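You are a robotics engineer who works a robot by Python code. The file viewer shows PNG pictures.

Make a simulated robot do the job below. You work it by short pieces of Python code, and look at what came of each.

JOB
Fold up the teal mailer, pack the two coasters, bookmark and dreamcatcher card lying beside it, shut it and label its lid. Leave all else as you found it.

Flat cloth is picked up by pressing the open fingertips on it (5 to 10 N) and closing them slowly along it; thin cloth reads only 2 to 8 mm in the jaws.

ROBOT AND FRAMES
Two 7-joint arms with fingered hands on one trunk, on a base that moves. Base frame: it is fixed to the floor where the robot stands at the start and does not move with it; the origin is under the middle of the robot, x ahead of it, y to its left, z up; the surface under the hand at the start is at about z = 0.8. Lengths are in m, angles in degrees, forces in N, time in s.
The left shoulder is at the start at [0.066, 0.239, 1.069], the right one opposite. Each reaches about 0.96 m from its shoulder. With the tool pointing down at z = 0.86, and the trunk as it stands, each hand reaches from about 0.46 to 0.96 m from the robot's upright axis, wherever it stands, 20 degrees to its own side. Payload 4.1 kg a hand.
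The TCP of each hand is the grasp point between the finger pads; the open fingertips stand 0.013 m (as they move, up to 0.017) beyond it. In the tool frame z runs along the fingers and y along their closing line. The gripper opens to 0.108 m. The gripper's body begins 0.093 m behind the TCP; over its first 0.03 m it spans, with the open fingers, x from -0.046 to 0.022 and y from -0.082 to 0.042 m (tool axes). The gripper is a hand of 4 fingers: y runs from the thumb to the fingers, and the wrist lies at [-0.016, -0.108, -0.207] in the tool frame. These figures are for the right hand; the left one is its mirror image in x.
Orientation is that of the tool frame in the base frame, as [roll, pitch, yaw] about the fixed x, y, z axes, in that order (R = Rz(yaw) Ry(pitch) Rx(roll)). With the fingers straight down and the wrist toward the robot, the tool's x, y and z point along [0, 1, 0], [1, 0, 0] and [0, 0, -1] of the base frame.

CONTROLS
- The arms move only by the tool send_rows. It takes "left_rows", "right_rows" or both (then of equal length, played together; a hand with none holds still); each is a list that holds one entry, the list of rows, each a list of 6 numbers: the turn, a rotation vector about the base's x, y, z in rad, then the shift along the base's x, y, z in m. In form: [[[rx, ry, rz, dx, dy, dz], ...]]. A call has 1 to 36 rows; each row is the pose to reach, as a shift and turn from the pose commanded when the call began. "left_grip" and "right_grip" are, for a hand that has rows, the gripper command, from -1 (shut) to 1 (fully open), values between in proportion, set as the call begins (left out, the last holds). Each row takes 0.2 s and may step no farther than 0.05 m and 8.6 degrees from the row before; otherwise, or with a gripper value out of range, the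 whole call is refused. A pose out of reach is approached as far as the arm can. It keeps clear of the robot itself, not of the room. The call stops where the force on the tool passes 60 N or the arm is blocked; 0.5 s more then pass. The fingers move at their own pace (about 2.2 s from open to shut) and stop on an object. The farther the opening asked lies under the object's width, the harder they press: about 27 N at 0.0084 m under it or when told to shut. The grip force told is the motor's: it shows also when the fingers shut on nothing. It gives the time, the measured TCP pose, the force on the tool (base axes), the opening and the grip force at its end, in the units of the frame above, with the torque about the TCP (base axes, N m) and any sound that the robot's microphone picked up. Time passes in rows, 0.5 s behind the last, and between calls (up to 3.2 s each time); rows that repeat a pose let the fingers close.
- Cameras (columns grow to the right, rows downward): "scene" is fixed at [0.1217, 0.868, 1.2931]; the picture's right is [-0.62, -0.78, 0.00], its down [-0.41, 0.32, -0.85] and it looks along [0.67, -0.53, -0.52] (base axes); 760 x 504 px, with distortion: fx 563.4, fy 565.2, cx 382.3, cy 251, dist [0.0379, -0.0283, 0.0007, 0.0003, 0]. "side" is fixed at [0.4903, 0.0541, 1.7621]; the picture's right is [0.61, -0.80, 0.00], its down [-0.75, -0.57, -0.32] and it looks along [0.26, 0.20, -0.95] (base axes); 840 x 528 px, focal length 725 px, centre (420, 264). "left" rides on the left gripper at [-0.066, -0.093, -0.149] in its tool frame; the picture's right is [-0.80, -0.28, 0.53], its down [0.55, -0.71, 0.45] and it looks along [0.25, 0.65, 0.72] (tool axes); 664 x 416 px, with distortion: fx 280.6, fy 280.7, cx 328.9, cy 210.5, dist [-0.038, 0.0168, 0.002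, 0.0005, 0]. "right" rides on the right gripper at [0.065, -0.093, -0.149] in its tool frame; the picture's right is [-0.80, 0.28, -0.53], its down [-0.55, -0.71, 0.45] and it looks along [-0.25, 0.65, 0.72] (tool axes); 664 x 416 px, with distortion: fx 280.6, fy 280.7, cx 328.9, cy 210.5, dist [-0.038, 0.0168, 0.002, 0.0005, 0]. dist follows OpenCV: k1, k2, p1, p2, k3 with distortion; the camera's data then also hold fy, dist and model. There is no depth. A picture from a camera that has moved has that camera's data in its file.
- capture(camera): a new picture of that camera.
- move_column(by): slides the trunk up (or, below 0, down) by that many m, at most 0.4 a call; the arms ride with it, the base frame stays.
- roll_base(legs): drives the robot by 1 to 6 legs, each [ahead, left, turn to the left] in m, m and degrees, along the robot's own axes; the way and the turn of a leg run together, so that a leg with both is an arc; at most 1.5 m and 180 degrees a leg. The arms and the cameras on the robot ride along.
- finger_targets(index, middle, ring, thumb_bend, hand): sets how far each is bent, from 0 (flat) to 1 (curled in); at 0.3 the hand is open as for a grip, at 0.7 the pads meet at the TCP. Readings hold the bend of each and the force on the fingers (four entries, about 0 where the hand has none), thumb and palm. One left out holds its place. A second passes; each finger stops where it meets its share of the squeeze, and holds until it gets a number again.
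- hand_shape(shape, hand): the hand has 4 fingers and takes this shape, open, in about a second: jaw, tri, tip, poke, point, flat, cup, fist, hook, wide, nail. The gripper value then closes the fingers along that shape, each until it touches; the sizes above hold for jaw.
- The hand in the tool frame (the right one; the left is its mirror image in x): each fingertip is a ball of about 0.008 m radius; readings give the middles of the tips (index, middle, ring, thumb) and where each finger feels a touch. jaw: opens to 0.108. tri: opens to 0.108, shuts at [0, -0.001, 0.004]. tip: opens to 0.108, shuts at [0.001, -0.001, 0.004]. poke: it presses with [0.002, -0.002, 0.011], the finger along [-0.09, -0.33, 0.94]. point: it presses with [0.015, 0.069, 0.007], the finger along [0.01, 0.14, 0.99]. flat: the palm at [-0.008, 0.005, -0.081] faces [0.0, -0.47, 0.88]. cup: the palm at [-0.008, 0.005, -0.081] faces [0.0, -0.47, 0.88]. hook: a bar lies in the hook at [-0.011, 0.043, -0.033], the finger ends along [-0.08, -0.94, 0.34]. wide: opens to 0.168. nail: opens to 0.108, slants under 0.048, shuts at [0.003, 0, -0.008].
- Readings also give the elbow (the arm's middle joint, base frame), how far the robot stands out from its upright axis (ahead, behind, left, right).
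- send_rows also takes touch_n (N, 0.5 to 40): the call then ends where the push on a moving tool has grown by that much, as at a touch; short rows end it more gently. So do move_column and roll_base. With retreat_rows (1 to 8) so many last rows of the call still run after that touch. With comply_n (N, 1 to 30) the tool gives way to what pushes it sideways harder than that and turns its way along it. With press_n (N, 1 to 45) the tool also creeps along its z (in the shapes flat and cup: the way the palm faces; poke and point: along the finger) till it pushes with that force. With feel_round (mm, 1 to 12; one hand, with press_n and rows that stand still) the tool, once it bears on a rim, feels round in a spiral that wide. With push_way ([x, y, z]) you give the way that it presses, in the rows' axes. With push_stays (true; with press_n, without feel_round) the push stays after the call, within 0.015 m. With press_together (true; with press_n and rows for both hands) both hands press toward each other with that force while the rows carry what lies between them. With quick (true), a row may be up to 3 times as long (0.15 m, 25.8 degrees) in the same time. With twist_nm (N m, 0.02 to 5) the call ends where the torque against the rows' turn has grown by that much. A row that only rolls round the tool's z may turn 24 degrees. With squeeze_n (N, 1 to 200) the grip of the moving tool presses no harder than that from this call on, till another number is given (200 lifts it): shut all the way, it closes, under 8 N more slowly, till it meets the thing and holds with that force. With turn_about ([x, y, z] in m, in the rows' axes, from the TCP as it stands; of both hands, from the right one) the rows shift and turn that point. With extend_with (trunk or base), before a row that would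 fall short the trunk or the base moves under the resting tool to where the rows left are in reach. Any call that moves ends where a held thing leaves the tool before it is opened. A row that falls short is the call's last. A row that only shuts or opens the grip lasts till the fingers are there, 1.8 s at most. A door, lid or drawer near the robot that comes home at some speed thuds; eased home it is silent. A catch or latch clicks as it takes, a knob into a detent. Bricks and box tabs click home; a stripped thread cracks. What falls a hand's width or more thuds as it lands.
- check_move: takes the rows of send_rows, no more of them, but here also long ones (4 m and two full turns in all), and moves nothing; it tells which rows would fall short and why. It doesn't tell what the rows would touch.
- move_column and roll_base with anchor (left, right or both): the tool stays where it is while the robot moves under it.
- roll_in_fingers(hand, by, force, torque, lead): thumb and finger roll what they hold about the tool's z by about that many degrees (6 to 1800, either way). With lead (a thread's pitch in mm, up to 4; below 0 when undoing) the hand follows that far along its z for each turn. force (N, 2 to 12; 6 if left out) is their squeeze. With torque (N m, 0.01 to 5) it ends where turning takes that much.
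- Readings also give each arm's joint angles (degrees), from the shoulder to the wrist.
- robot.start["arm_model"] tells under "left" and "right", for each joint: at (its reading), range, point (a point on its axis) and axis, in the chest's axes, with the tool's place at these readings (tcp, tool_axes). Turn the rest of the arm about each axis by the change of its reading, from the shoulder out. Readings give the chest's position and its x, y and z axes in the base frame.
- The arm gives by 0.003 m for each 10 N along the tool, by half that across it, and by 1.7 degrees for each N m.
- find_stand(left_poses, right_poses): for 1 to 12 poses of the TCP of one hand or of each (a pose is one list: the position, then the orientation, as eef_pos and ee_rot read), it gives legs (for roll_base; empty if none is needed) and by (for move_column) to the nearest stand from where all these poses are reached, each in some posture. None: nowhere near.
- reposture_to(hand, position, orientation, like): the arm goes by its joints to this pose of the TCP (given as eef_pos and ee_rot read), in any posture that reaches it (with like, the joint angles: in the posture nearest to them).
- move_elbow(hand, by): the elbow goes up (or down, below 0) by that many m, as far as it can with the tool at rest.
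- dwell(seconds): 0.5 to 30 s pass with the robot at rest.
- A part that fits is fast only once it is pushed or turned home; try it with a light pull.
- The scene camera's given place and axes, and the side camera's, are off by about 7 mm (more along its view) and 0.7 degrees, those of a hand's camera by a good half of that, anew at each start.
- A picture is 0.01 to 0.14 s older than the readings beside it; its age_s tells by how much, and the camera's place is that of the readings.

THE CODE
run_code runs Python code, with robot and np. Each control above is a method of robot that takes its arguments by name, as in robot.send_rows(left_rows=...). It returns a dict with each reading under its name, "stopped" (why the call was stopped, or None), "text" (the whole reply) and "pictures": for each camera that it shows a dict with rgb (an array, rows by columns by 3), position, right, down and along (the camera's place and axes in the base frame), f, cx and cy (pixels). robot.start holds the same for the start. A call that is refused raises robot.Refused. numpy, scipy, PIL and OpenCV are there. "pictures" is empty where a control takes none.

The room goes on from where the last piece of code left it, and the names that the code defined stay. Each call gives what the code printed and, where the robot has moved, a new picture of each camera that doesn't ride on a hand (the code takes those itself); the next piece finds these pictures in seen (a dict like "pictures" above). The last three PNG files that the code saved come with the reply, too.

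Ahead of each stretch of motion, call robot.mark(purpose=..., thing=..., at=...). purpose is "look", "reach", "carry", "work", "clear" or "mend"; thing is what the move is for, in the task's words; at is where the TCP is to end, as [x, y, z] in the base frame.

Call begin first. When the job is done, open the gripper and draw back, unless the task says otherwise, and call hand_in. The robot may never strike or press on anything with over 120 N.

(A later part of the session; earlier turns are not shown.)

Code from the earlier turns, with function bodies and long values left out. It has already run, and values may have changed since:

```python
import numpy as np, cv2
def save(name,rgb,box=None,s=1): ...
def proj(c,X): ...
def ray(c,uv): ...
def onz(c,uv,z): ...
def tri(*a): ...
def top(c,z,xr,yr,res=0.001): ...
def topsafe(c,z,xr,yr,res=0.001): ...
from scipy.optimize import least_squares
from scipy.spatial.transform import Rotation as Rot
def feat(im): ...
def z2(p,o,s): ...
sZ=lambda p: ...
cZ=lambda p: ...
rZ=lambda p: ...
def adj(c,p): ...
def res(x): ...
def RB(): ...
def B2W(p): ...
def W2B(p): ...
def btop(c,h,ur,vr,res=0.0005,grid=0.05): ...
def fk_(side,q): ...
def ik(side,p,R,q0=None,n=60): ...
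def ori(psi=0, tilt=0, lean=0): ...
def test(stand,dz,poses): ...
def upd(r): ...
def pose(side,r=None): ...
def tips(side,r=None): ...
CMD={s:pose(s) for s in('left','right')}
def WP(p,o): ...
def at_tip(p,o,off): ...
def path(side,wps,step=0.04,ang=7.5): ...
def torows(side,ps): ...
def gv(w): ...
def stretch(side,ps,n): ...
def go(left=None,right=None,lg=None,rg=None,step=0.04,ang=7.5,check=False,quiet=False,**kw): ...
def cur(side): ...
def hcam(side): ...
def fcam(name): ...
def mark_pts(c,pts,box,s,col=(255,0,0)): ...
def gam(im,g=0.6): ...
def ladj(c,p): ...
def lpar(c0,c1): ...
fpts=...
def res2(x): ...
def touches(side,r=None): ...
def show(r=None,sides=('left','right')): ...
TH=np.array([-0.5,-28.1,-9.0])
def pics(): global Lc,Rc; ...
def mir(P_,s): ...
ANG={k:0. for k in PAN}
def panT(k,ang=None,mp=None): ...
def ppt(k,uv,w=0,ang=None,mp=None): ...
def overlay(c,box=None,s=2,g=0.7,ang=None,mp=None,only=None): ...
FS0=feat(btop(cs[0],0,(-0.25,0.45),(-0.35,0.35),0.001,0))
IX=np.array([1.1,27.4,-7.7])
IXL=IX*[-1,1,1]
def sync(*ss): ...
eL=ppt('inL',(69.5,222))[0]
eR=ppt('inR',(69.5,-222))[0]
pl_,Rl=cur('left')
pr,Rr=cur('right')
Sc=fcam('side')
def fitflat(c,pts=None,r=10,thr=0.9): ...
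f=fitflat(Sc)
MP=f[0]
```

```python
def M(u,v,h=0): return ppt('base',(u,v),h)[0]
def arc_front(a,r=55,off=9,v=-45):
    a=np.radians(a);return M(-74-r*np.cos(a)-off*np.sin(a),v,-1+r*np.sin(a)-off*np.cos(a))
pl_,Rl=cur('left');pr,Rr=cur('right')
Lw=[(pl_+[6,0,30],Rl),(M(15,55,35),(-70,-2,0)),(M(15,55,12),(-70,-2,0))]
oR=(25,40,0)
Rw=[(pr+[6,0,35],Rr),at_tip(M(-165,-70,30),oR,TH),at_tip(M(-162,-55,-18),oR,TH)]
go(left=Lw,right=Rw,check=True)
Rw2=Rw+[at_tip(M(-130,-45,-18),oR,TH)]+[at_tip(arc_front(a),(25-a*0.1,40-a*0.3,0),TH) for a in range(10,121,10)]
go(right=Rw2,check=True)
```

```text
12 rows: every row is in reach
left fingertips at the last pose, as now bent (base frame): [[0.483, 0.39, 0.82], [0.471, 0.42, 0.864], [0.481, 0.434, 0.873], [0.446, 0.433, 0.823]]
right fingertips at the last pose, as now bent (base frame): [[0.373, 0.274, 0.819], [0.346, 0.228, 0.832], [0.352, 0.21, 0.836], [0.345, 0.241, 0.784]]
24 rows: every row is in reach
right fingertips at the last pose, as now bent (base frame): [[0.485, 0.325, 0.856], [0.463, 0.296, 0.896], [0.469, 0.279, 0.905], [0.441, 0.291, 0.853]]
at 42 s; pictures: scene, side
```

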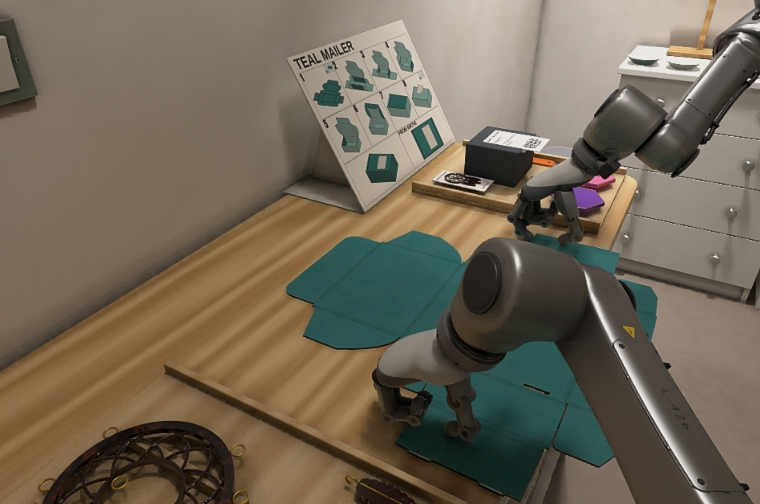

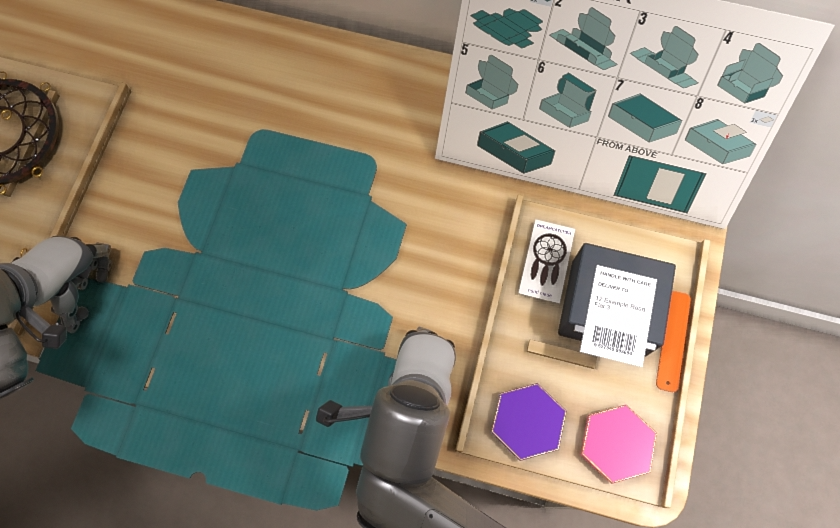

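```python
def est_cmd(s,r):
    p,R=pose(s,r);F=np.array(r.get(s+'_mean force',r[s+'_contact_force']))
    if np.linalg.norm(F)<2:return p,R
    Ft=R.T@F;T=np.array(r[s+'_wrist_torque'])
    return p-R@(Ft*[.00015,.00015,.0003]),Rot.from_rotvec(-np.radians(1.7)*T).as_matrix()@R
def go(left=None,right=None,lg=None,rg=None,step=0.04,ang=7.5,check=False,quiet=False,**kw):
    ps={s:path(s,w,step,ang) for s,w in(('left',left),('right',right)) if w}
    n=max(len(p) for p in ps.values())
    ps={s:stretch(s,p,n) for s,p in ps.items()}
    if check:
        a={s+'_rows':[torows(s,p if n<=36 else stretch(s,p,36))] for s,p in ps.items()}
        r=robot.check_move(**a);print(n,'rows:',' | '.join(l for l in r['text'].split('\n') if 'fingertips' not in l));return r
    for i in range(0,n,36):
        a={s+'_rows':[torows(s,p[i:i+36])] for s,p in ps.items()}
        if i==0:
            if lg is not None:a['left_grip']=gv(lg)
            if rg is not None:a['right_grip']=gv(rg)
        r=upd(robot.send_rows(**a,**kw))
        for s,p in ps.items():
            tp=p[i:i+36][-1];m=est_cmd(s,r)
            if r['stopped'] or 'press_n' in kw or 'comply_n' in kw or np.linalg.norm(m[0]-tp[0])>0.002 or Rot.from_matrix(m[1]@tp[1].T).magnitude()>0.012: CMD[s]=m
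            else: CMD[s]=tp
        if r['stopped']:break
    if not quiet: show(r,tuple(ps))
    return r
def mk(purpose,thing,p): robot.mark(purpose=purpose,thing=thing,at=B2W(np.asarray(p,float)/1000).tolist())
mk('reach','teal mailer (base and front wall)',Rw[-1][0])
go(left=Lw[:2]+[(M(15,55,6),(-70,-2,0))],right=Rw)
p,R=cur('left')
go(left=[(p+[0,0,-2],R)]*3,press_n=8,push_stays=True)
pics();save('b.png',overlay(Rc));save('c.png',overlay(Lc))
```

```text
t 44.7 stopped: None
  left tcp [-119.5   59.2    4.8] ori [-69.9  -2.1  -0.3] F [-1.3 -0.2  0.7] w 0.0396 gf 0.0 nail ff [0.0, 0.0, 0.1, 0.1, 0.0, 0.0]
     tips [[-111, 32, 12], [-110, 64, 55], [-96, 74, 65], [-128, 86, 16]] touch None q [42, 42, -44, 108, 66, -68, -10]
  right tcp [-269.3  -39.8   -6.9] ori [25.5 39.9 -0.5] F [ 0.7 -1.2  0.1] w 0.0409 gf 0.0 nail ff [0.0, 0.0, 0.0, 0.1, 0.0, 0.1]
     tips [[-255, -32, 18], [-298, -64, 30], [-298, -83, 34], [-293, -53, -17]] touch None q [47, 38, -106, 122, -46, -78, 106]
t 45.5 stopped: None
  left tcp [-117.5   59.1    1.1] ori [-69.8  -1.6  -0.2] F [ 1.1 -0.8  6.9] w 0.0403 gf 0.1 nail ff [8.2, 0.1, 0.1, 0.0, 0.0, 0.1]
     tips [[-109, 33, 10], [-109, 64, 52], [-94, 74, 61], [-126, 86, 12]] touch [[-113.6, 34.7, 0.8], None, None, None] q [41, 42, -44, 108, 66, -68, -11]
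at 46 s; pictures: scene, side, b.png, c.png
```

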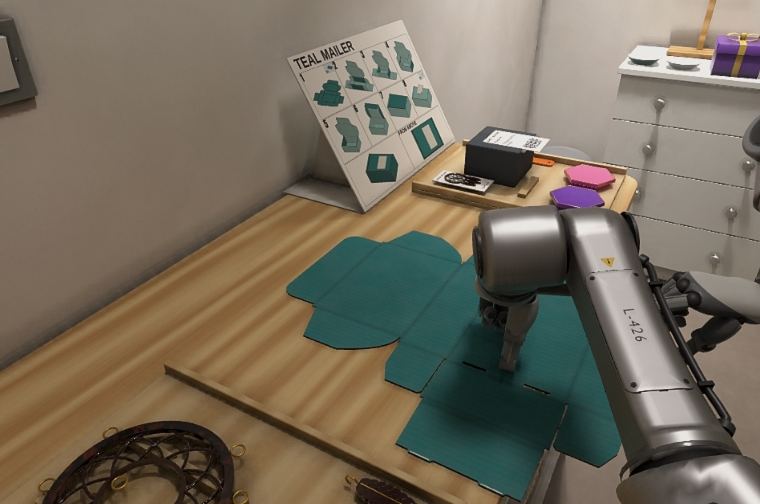

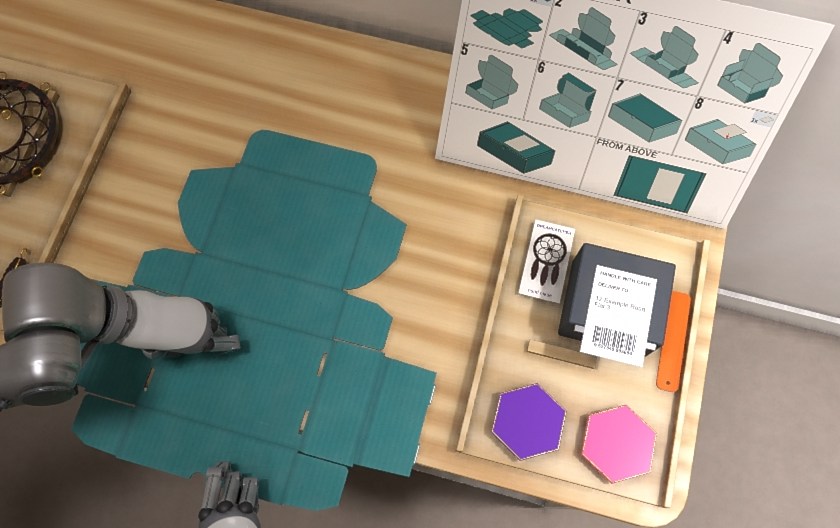

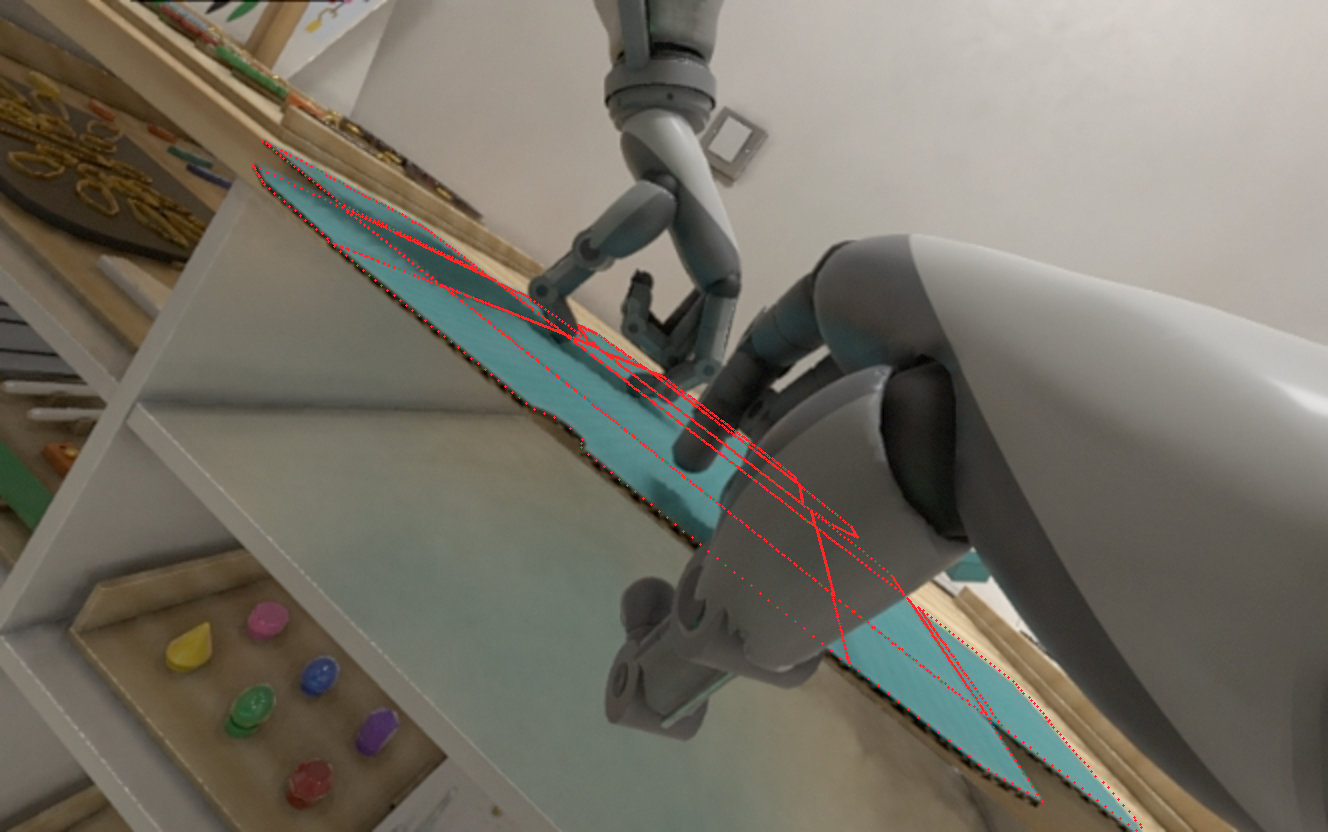

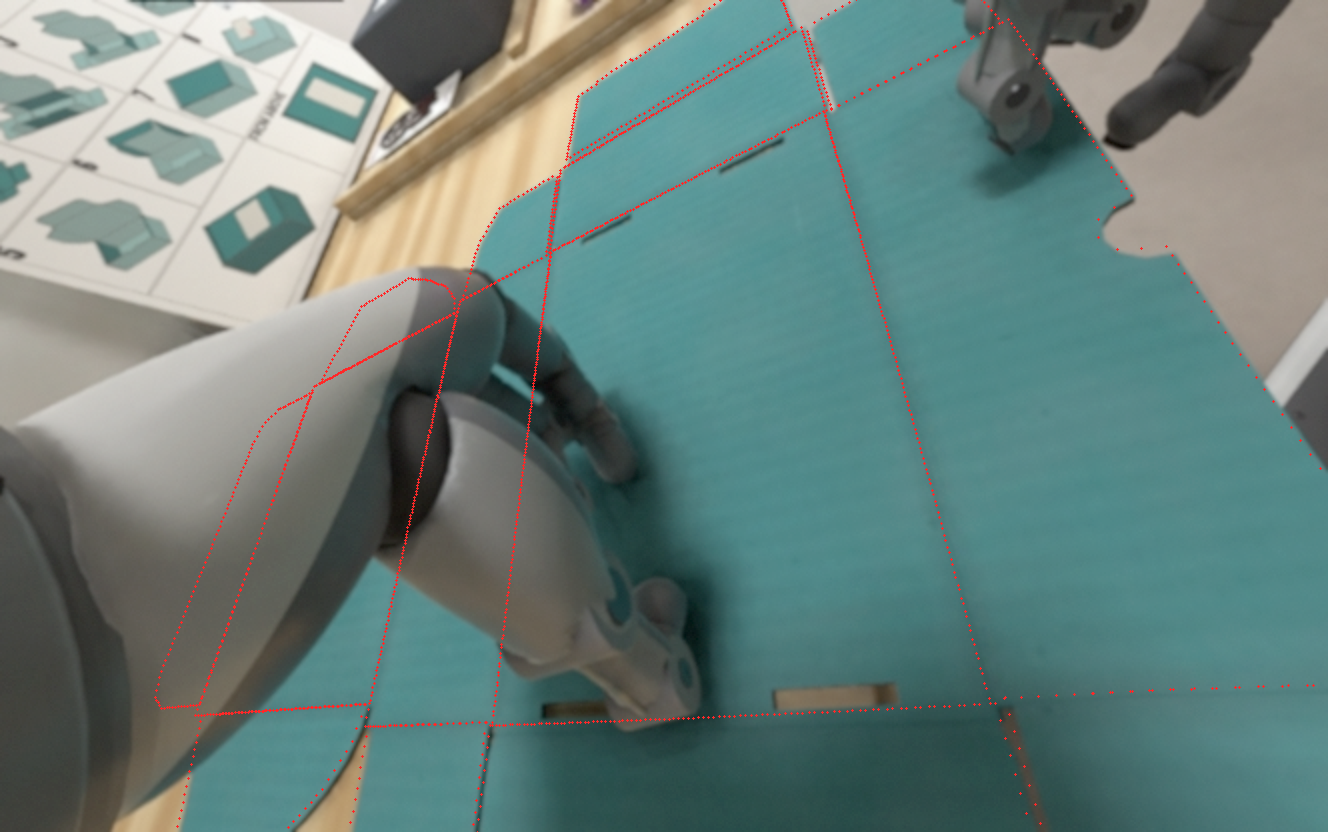

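```python
fo=lambda a:(25-a*0.15,40-a*0.28,0)
mk('work','teal mailer (fold the front wall up)',at_tip(arc_front(110),fo(110),TH)[0])
go(right=[at_tip(M(-132,-45,-17),oR,TH)]+[at_tip(arc_front(a),fo(a),TH) for a in range(10,71,15)])
pics();ANG['front']=70;save('b.png',overlay(Rc));save('c.png',overlay(Lc))
```

```text
t 47.2 stopped: None
  right tcp [-207.9  -34.6   46.3] ori [14.8 20.1 -0.2] F [-5.4 -3.6 -3.6] w 0.0441 gf 0.0 nail ff [0.0, 0.1, 0.0, 0.0, 6.2, 0.1]
     tips [[-185, -28, 64], [-226, -49, 93], [-228, -68, 100], [-239, -44, 44]] touch [None, None, None, [-234.5, -44.3, 49.3]] q [58, 35, -92, 128, -4, -88, 97]
at 47 s; pictures: scene, side, b.png, c.png
```

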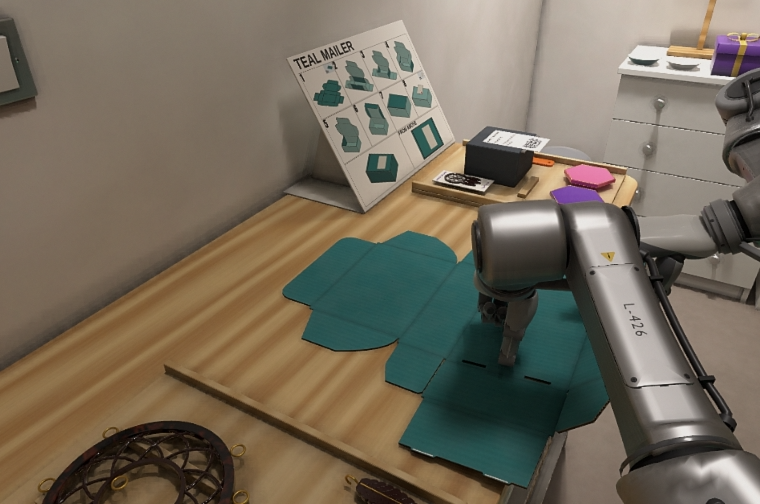

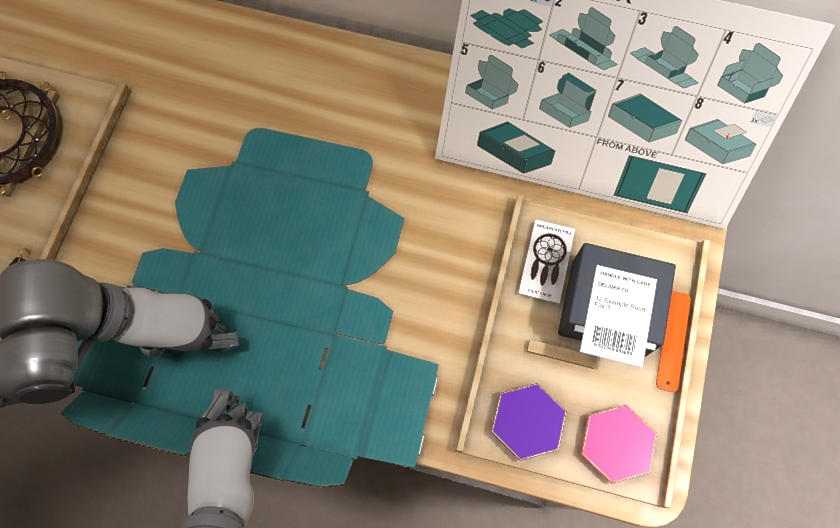

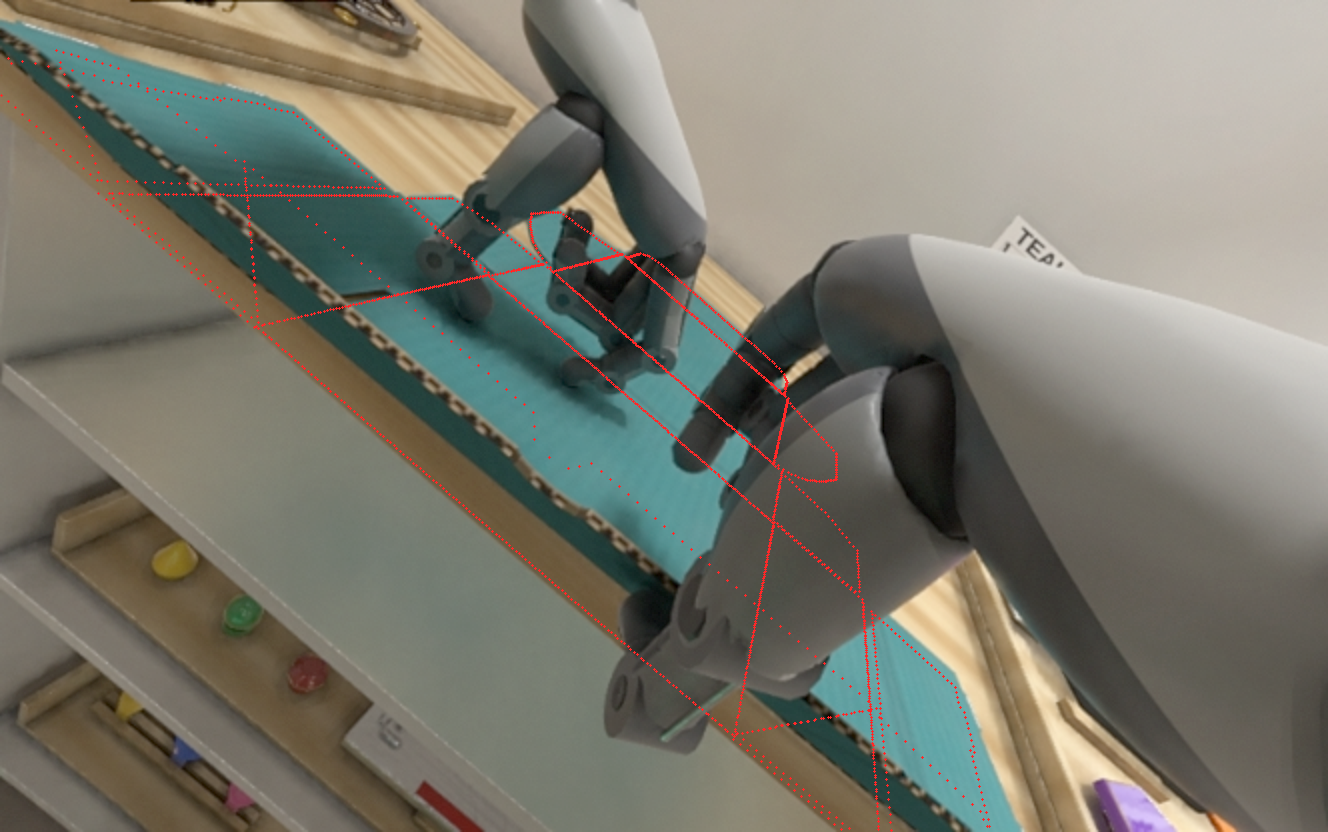

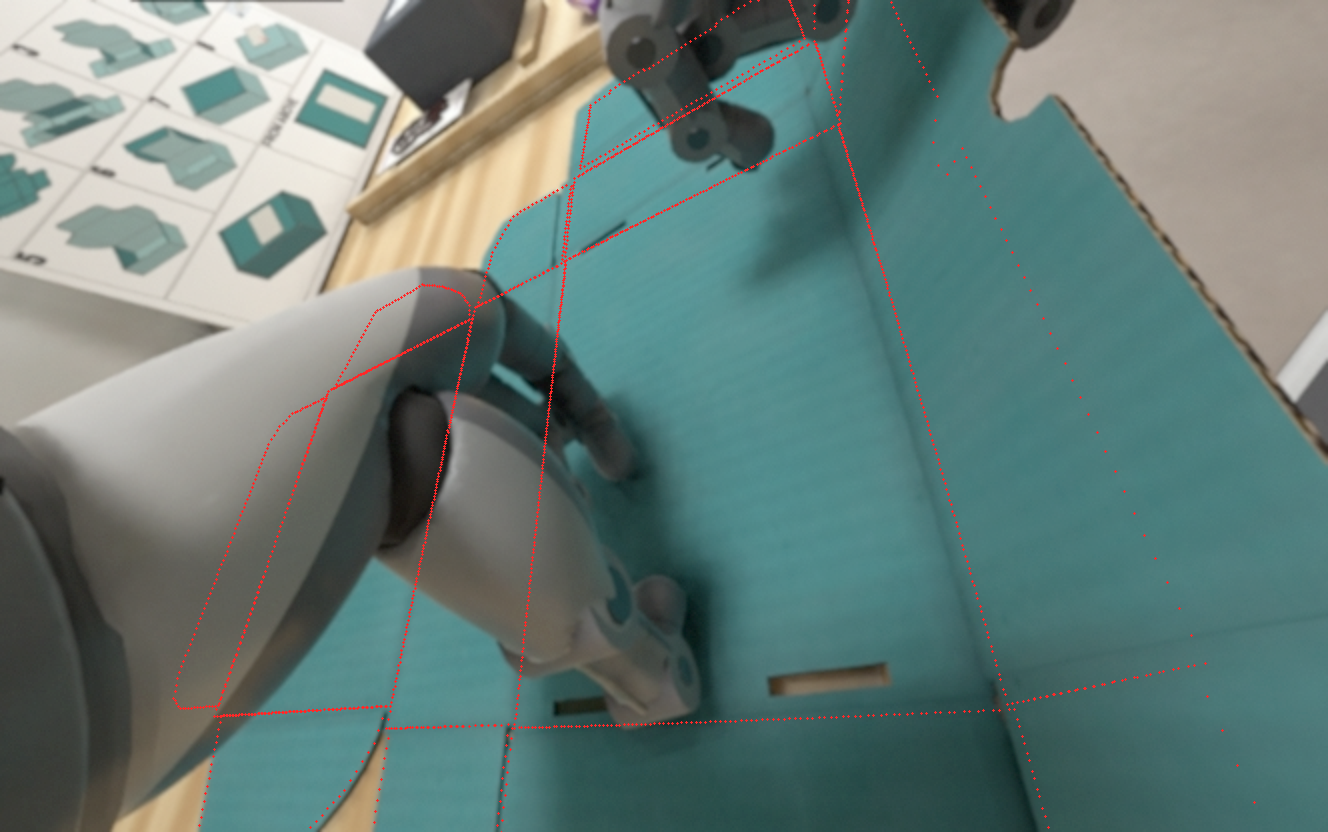

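```python
show(sides=('left',));sync('left')
p,R=cur('left')
go(left=[(p,R)]*5,press_n=20,push_stays=True);show(sides=('right',))
pics();Sc=fcam('side');f=fitflat(Sc);print(f);MP=f[0]
save('b.png',overlay(Rc));save('c.png',overlay(Lc))
```

```text
t 47.2 stopped: None
  left tcp [-116.6   58.7    9.4] ori [-69.8  -1.3  -0.1] F [ 3.2  1.8 11.5] w 0.0401 gf 0.2 nail ff [10.8, 0.1, 0.0, 0.0, 0.3, 0.1]
     tips [[-106, 32, 16], [-108, 64, 60], [-93, 74, 70], [-125, 85, 19]] touch [[-111.6, 32.8, 7.8], None, None, [-128.9, 81.0, 9.1]] q [41, 42, -44, 108, 66, -68, -10]
t 48.6 stopped: None
  left tcp [-117.1   59.4    5.4] ori [-69.7  -1.   -0. ] F [ 3.  -0.  15.4] w 0.0401 gf 0.0 nail ff [17.0, 0.0, 0.0, 0.1, 0.5, 0.1]
     tips [[-108, 33, 13], [-109, 65, 56], [-94, 75, 66], [-126, 87, 15]] touch [[-111.4, 34.8, 4.0], None, None, [-129.8, 81.2, 4.5]] q [41, 42, -44, 108, 66, -67, -11]
t 48.6 stopped: None
  right tcp [-206.5  -33.    46. ] ori [14.8 20.3 -0.2] F [-4.  -2.2 -4.9] w 0.0395 gf 0.0 nail ff [0.0, 0.1, 0.1, 0.0, 5.4, 0.0]
     tips [[-184, -26, 64], [-225, -48, 93], [-227, -66, 100], [-234, -41, 45]] touch [None, None, None, [-228.0, -40.7, 48.1]] q [58, 35, -92, 128, -4, -88, 97]
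(array([-128.78197682,    1.86386737,    1.60944427]), 13, np.float64(0.934766137624834))
at 49 s; pictures: scene, side, b.png, c.png
```

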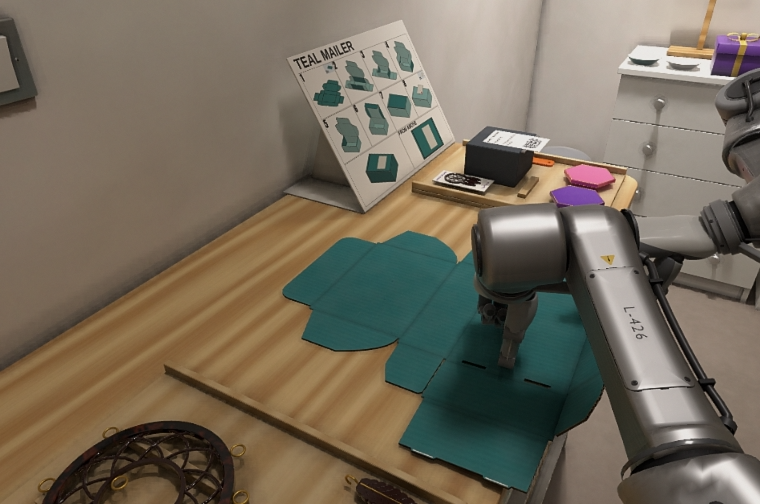

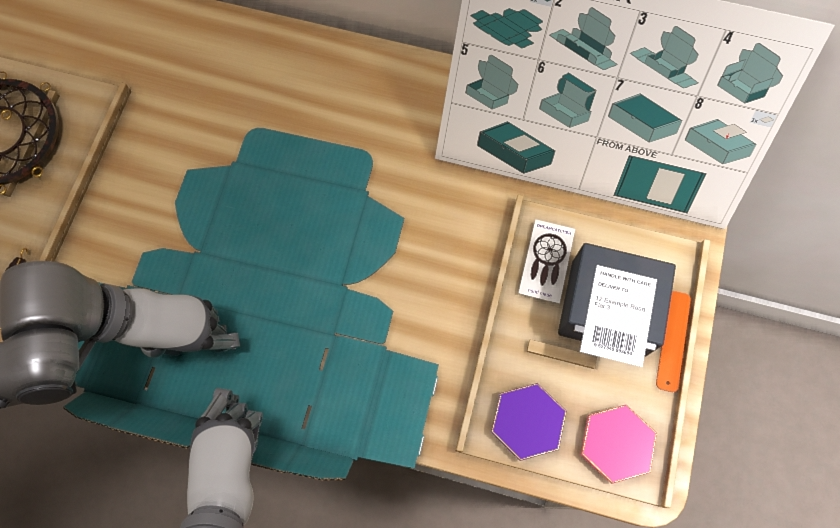

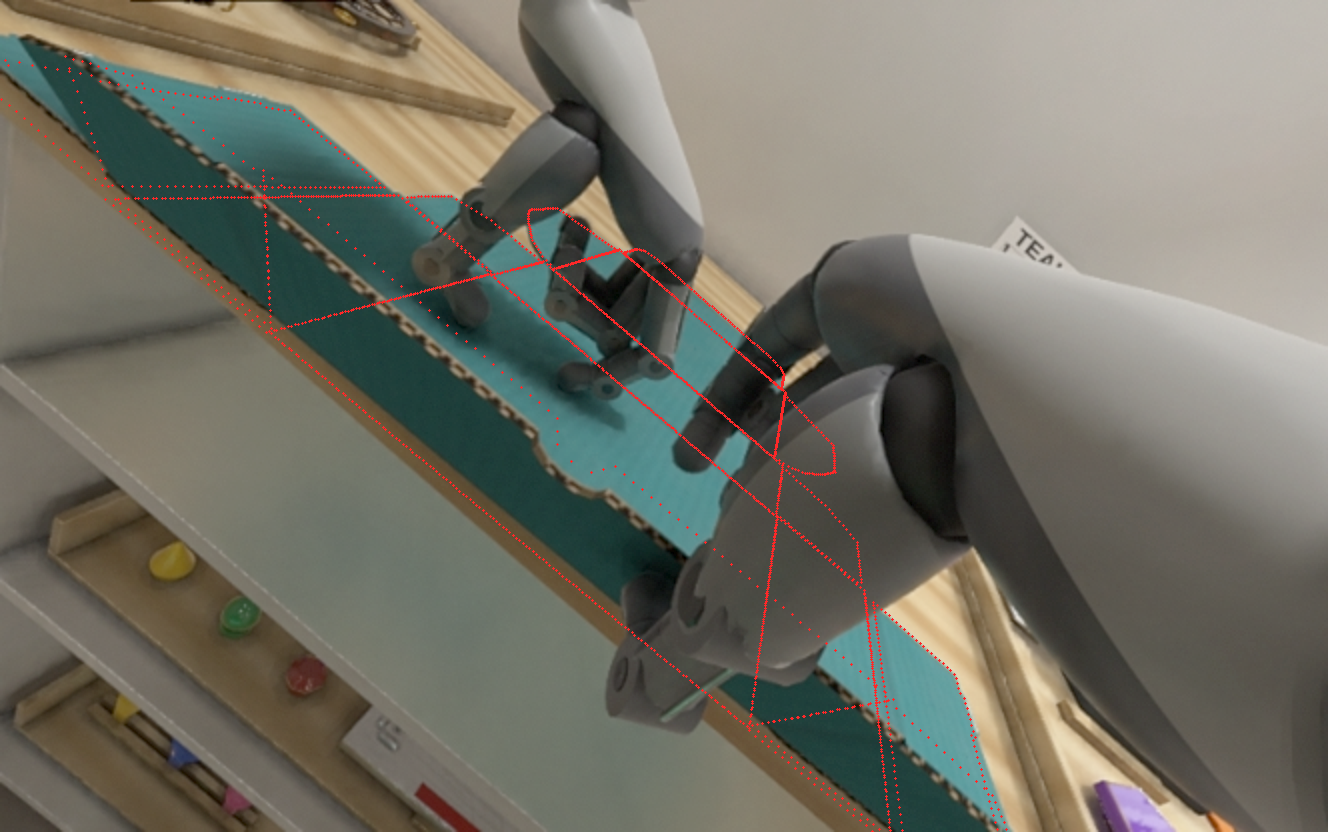

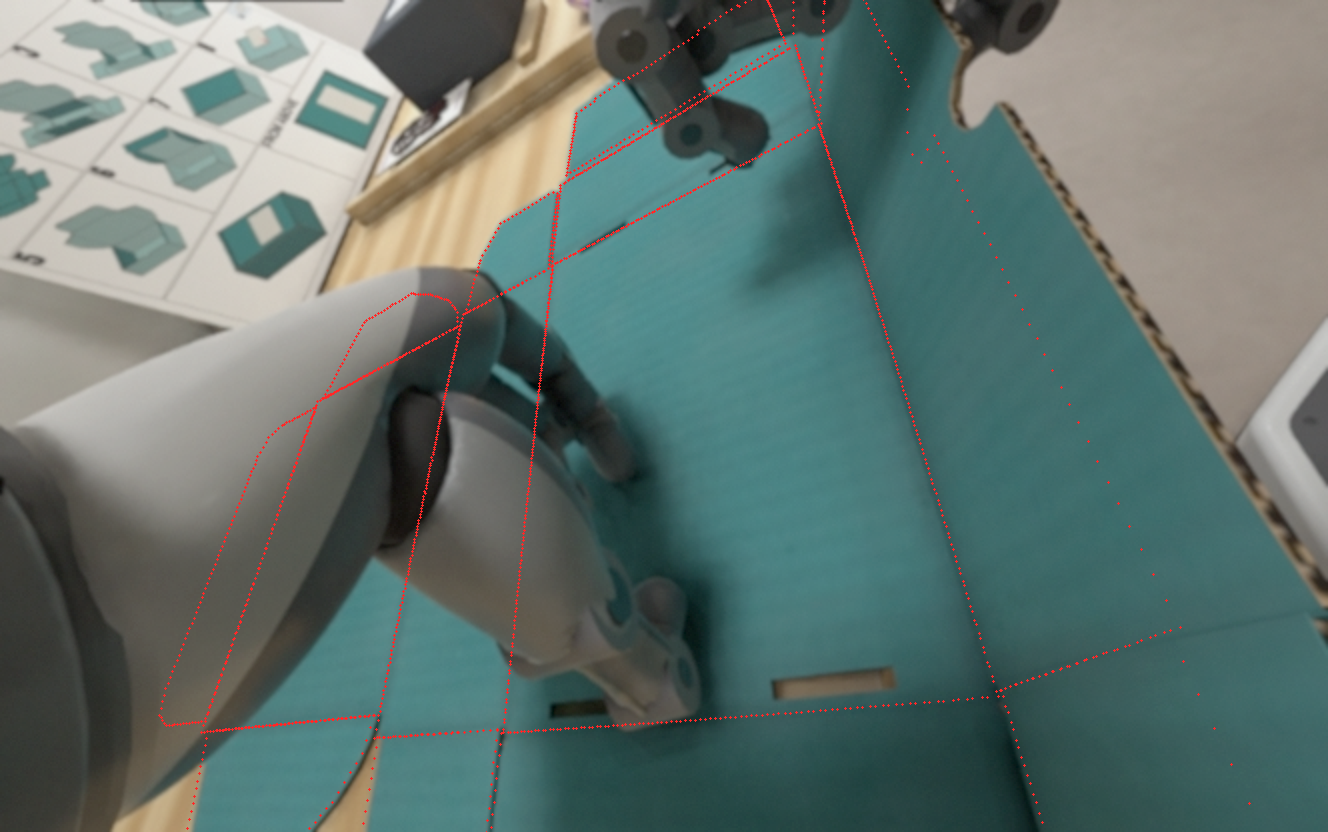

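```python
fo=lambda a:(max(25-a*0.15,8),max(40-a*0.28,8),0)
go(right=[at_tip(arc_front(a,57,9),fo(a),TH) for a in (78,86,94,102,110,118)]);show(sides=('left',))
pics();Sc=fcam('side');f=fitflat(Sc);print(f);MP=f[0];ANG['front']=115
save('b.png',overlay(Rc));save('c.png',overlay(Lc))
```

```text
t 50.2 stopped: None
  right tcp [-154.9  -38.9   51. ] ori [8.2 8.1 0.1] F [-3.9  0.8  0.5] w 0.0409 gf 0.0 nail ff [0.0, 0.0, 0.1, 0.0, 3.6, 0.1]
     tips [[-129, -34, 63], [-165, -50, 101], [-167, -68, 110], [-184, -45, 56]] touch [None, None, None, [-176.4, -47.8, 48.0]] q [64, 35, -84, 121, 19, -86, 95]
t 50.2 stopped: None
  left tcp [-117.    59.8    1.2] ori [-69.7  -0.8   0.1] F [ 5.6 -1.6 18.2] w 0.0419 gf 0.0 nail ff [18.3, 0.0, 0.0, 0.0, 0.0, 0.0]
     tips [[-108, 33, 9], [-109, 66, 52], [-94, 76, 61], [-126, 87, 10]] touch [[-112.3, 34.1, 0.7], None, None, None] q [41, 42, -44, 108, 66, -67, -11]
(array([-127.25501598,    0.79910788,    2.4708652 ]), 14, np.float64(0.9931223812848202))
at 50 s; pictures: scene, side, b.png, c.png
```

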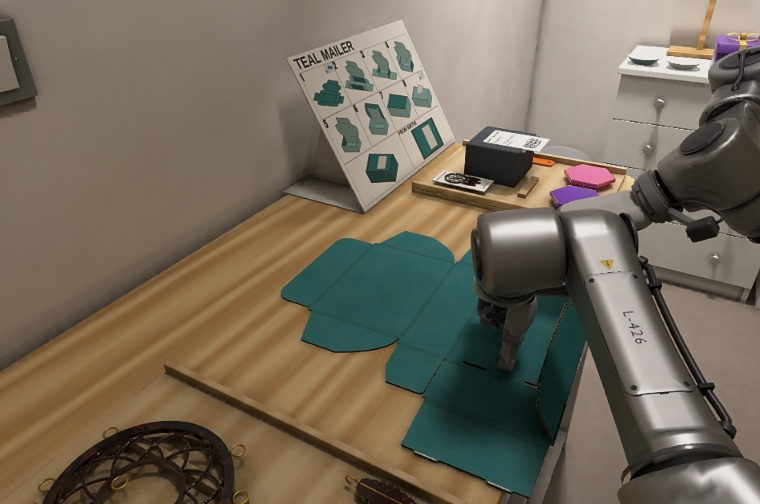

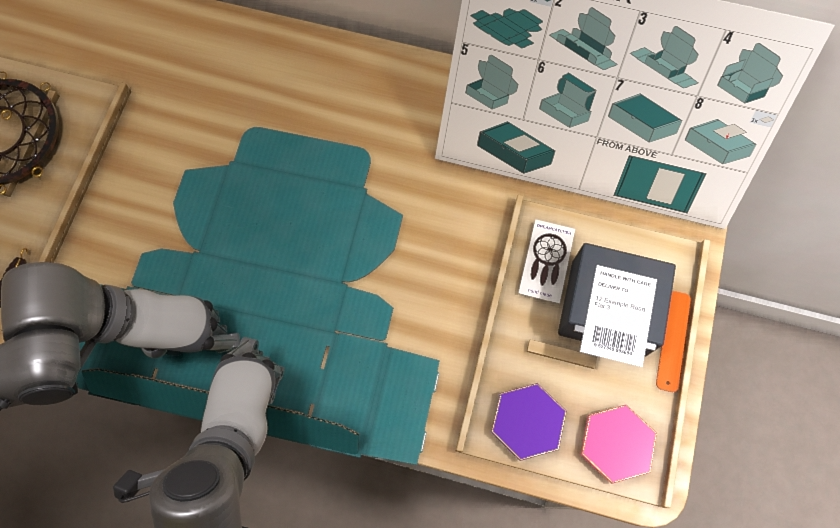

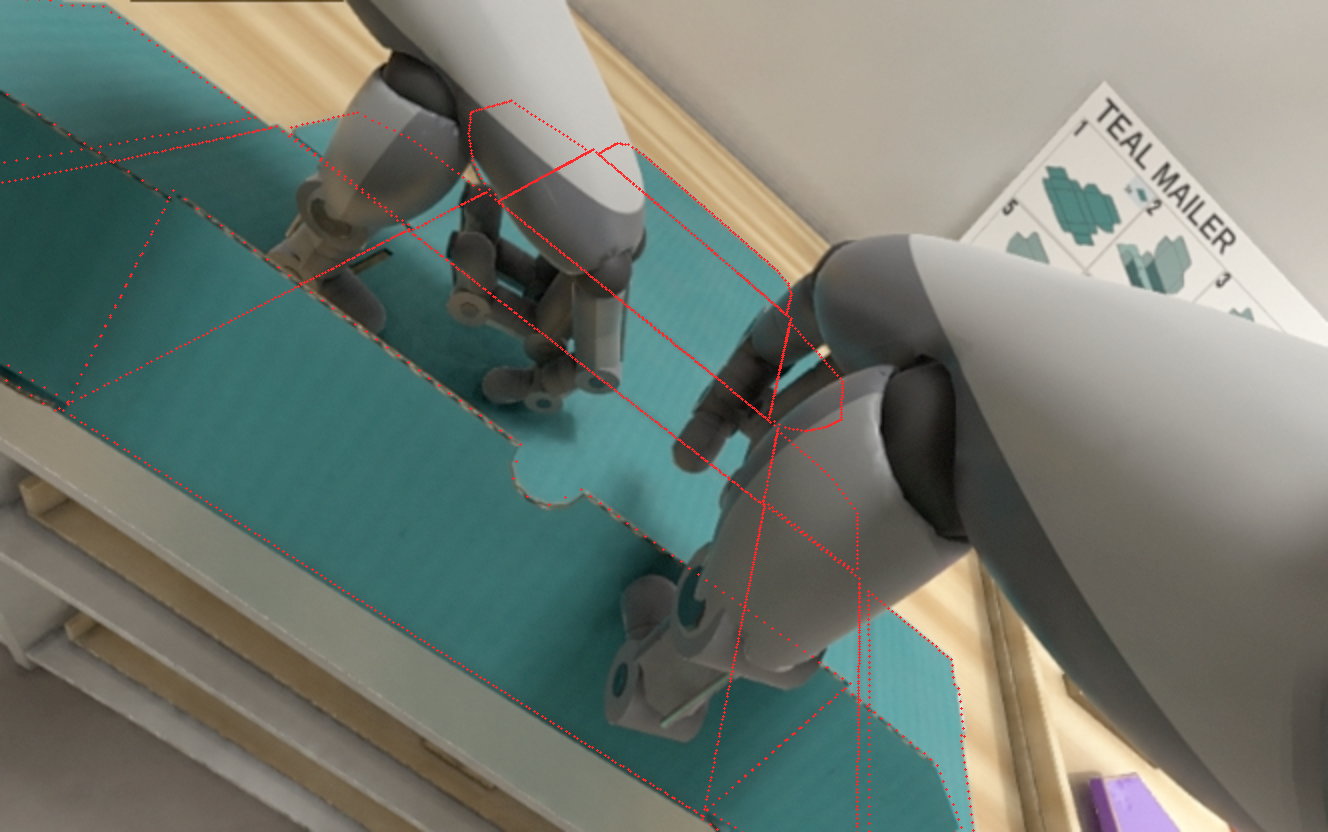

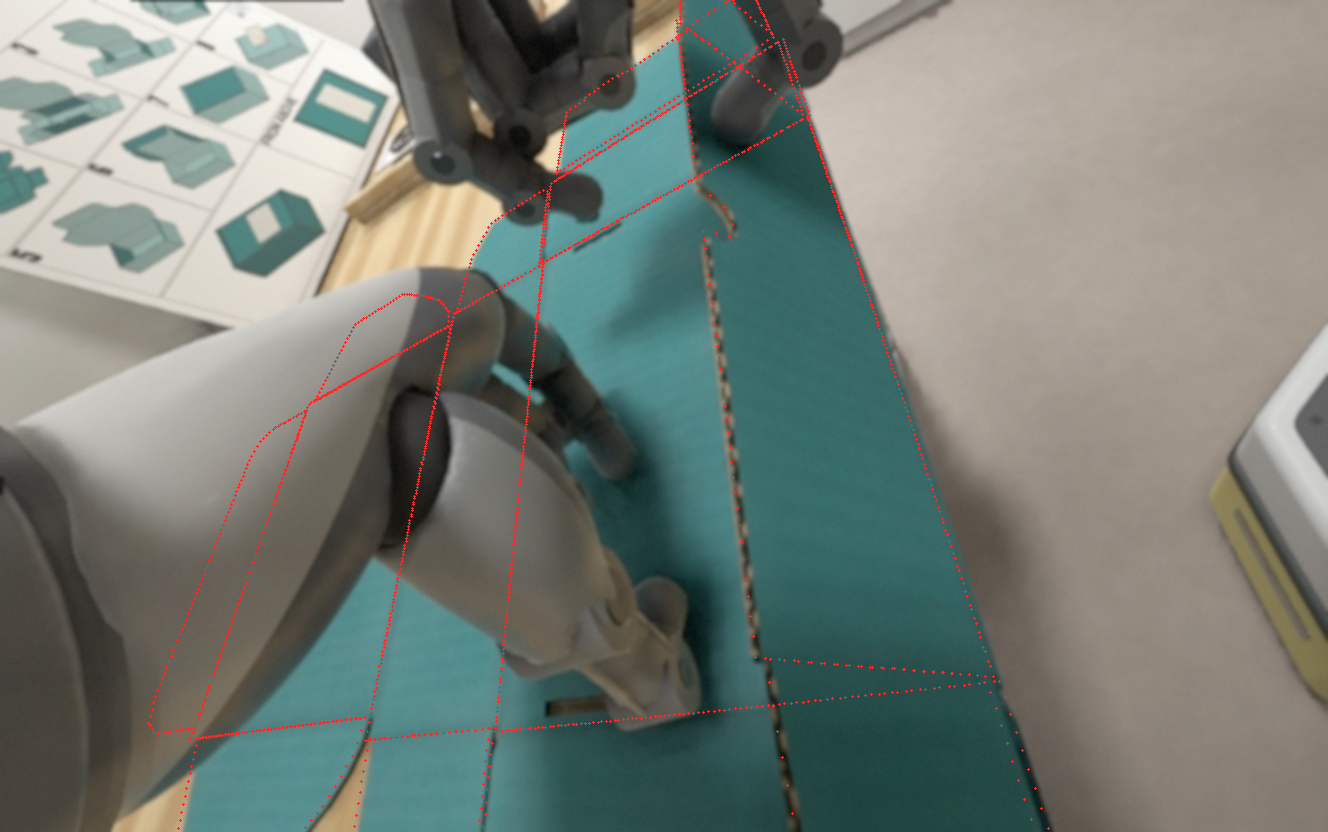

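```python
go(right=[at_tip(arc_front(a,57,9),fo(110),TH) for a in (100,82,68)])
pics();ANG['front']=90
save('b.png',overlay(Rc));save('c.png',overlay(Lc))
```

```text
t 51.6 stopped: None
  right tcp [-199.1  -45.8   42.6] ori [8.6 9.2 0. ] F [-0.5  0.2 -0.3] w 0.0409 gf 0.1 nail ff [0.0, 0.1, 0.1, 0.0, 0.6, 0.1]
     tips [[-173, -41, 55], [-210, -57, 92], [-212, -75, 101], [-228, -52, 47]] touch [None, None, None, [-220.6, -51.5, 48.6]] q [61, 35, -87, 128, 13, -91, 97]
at 52 s; pictures: scene, side, b.png, c.png
```

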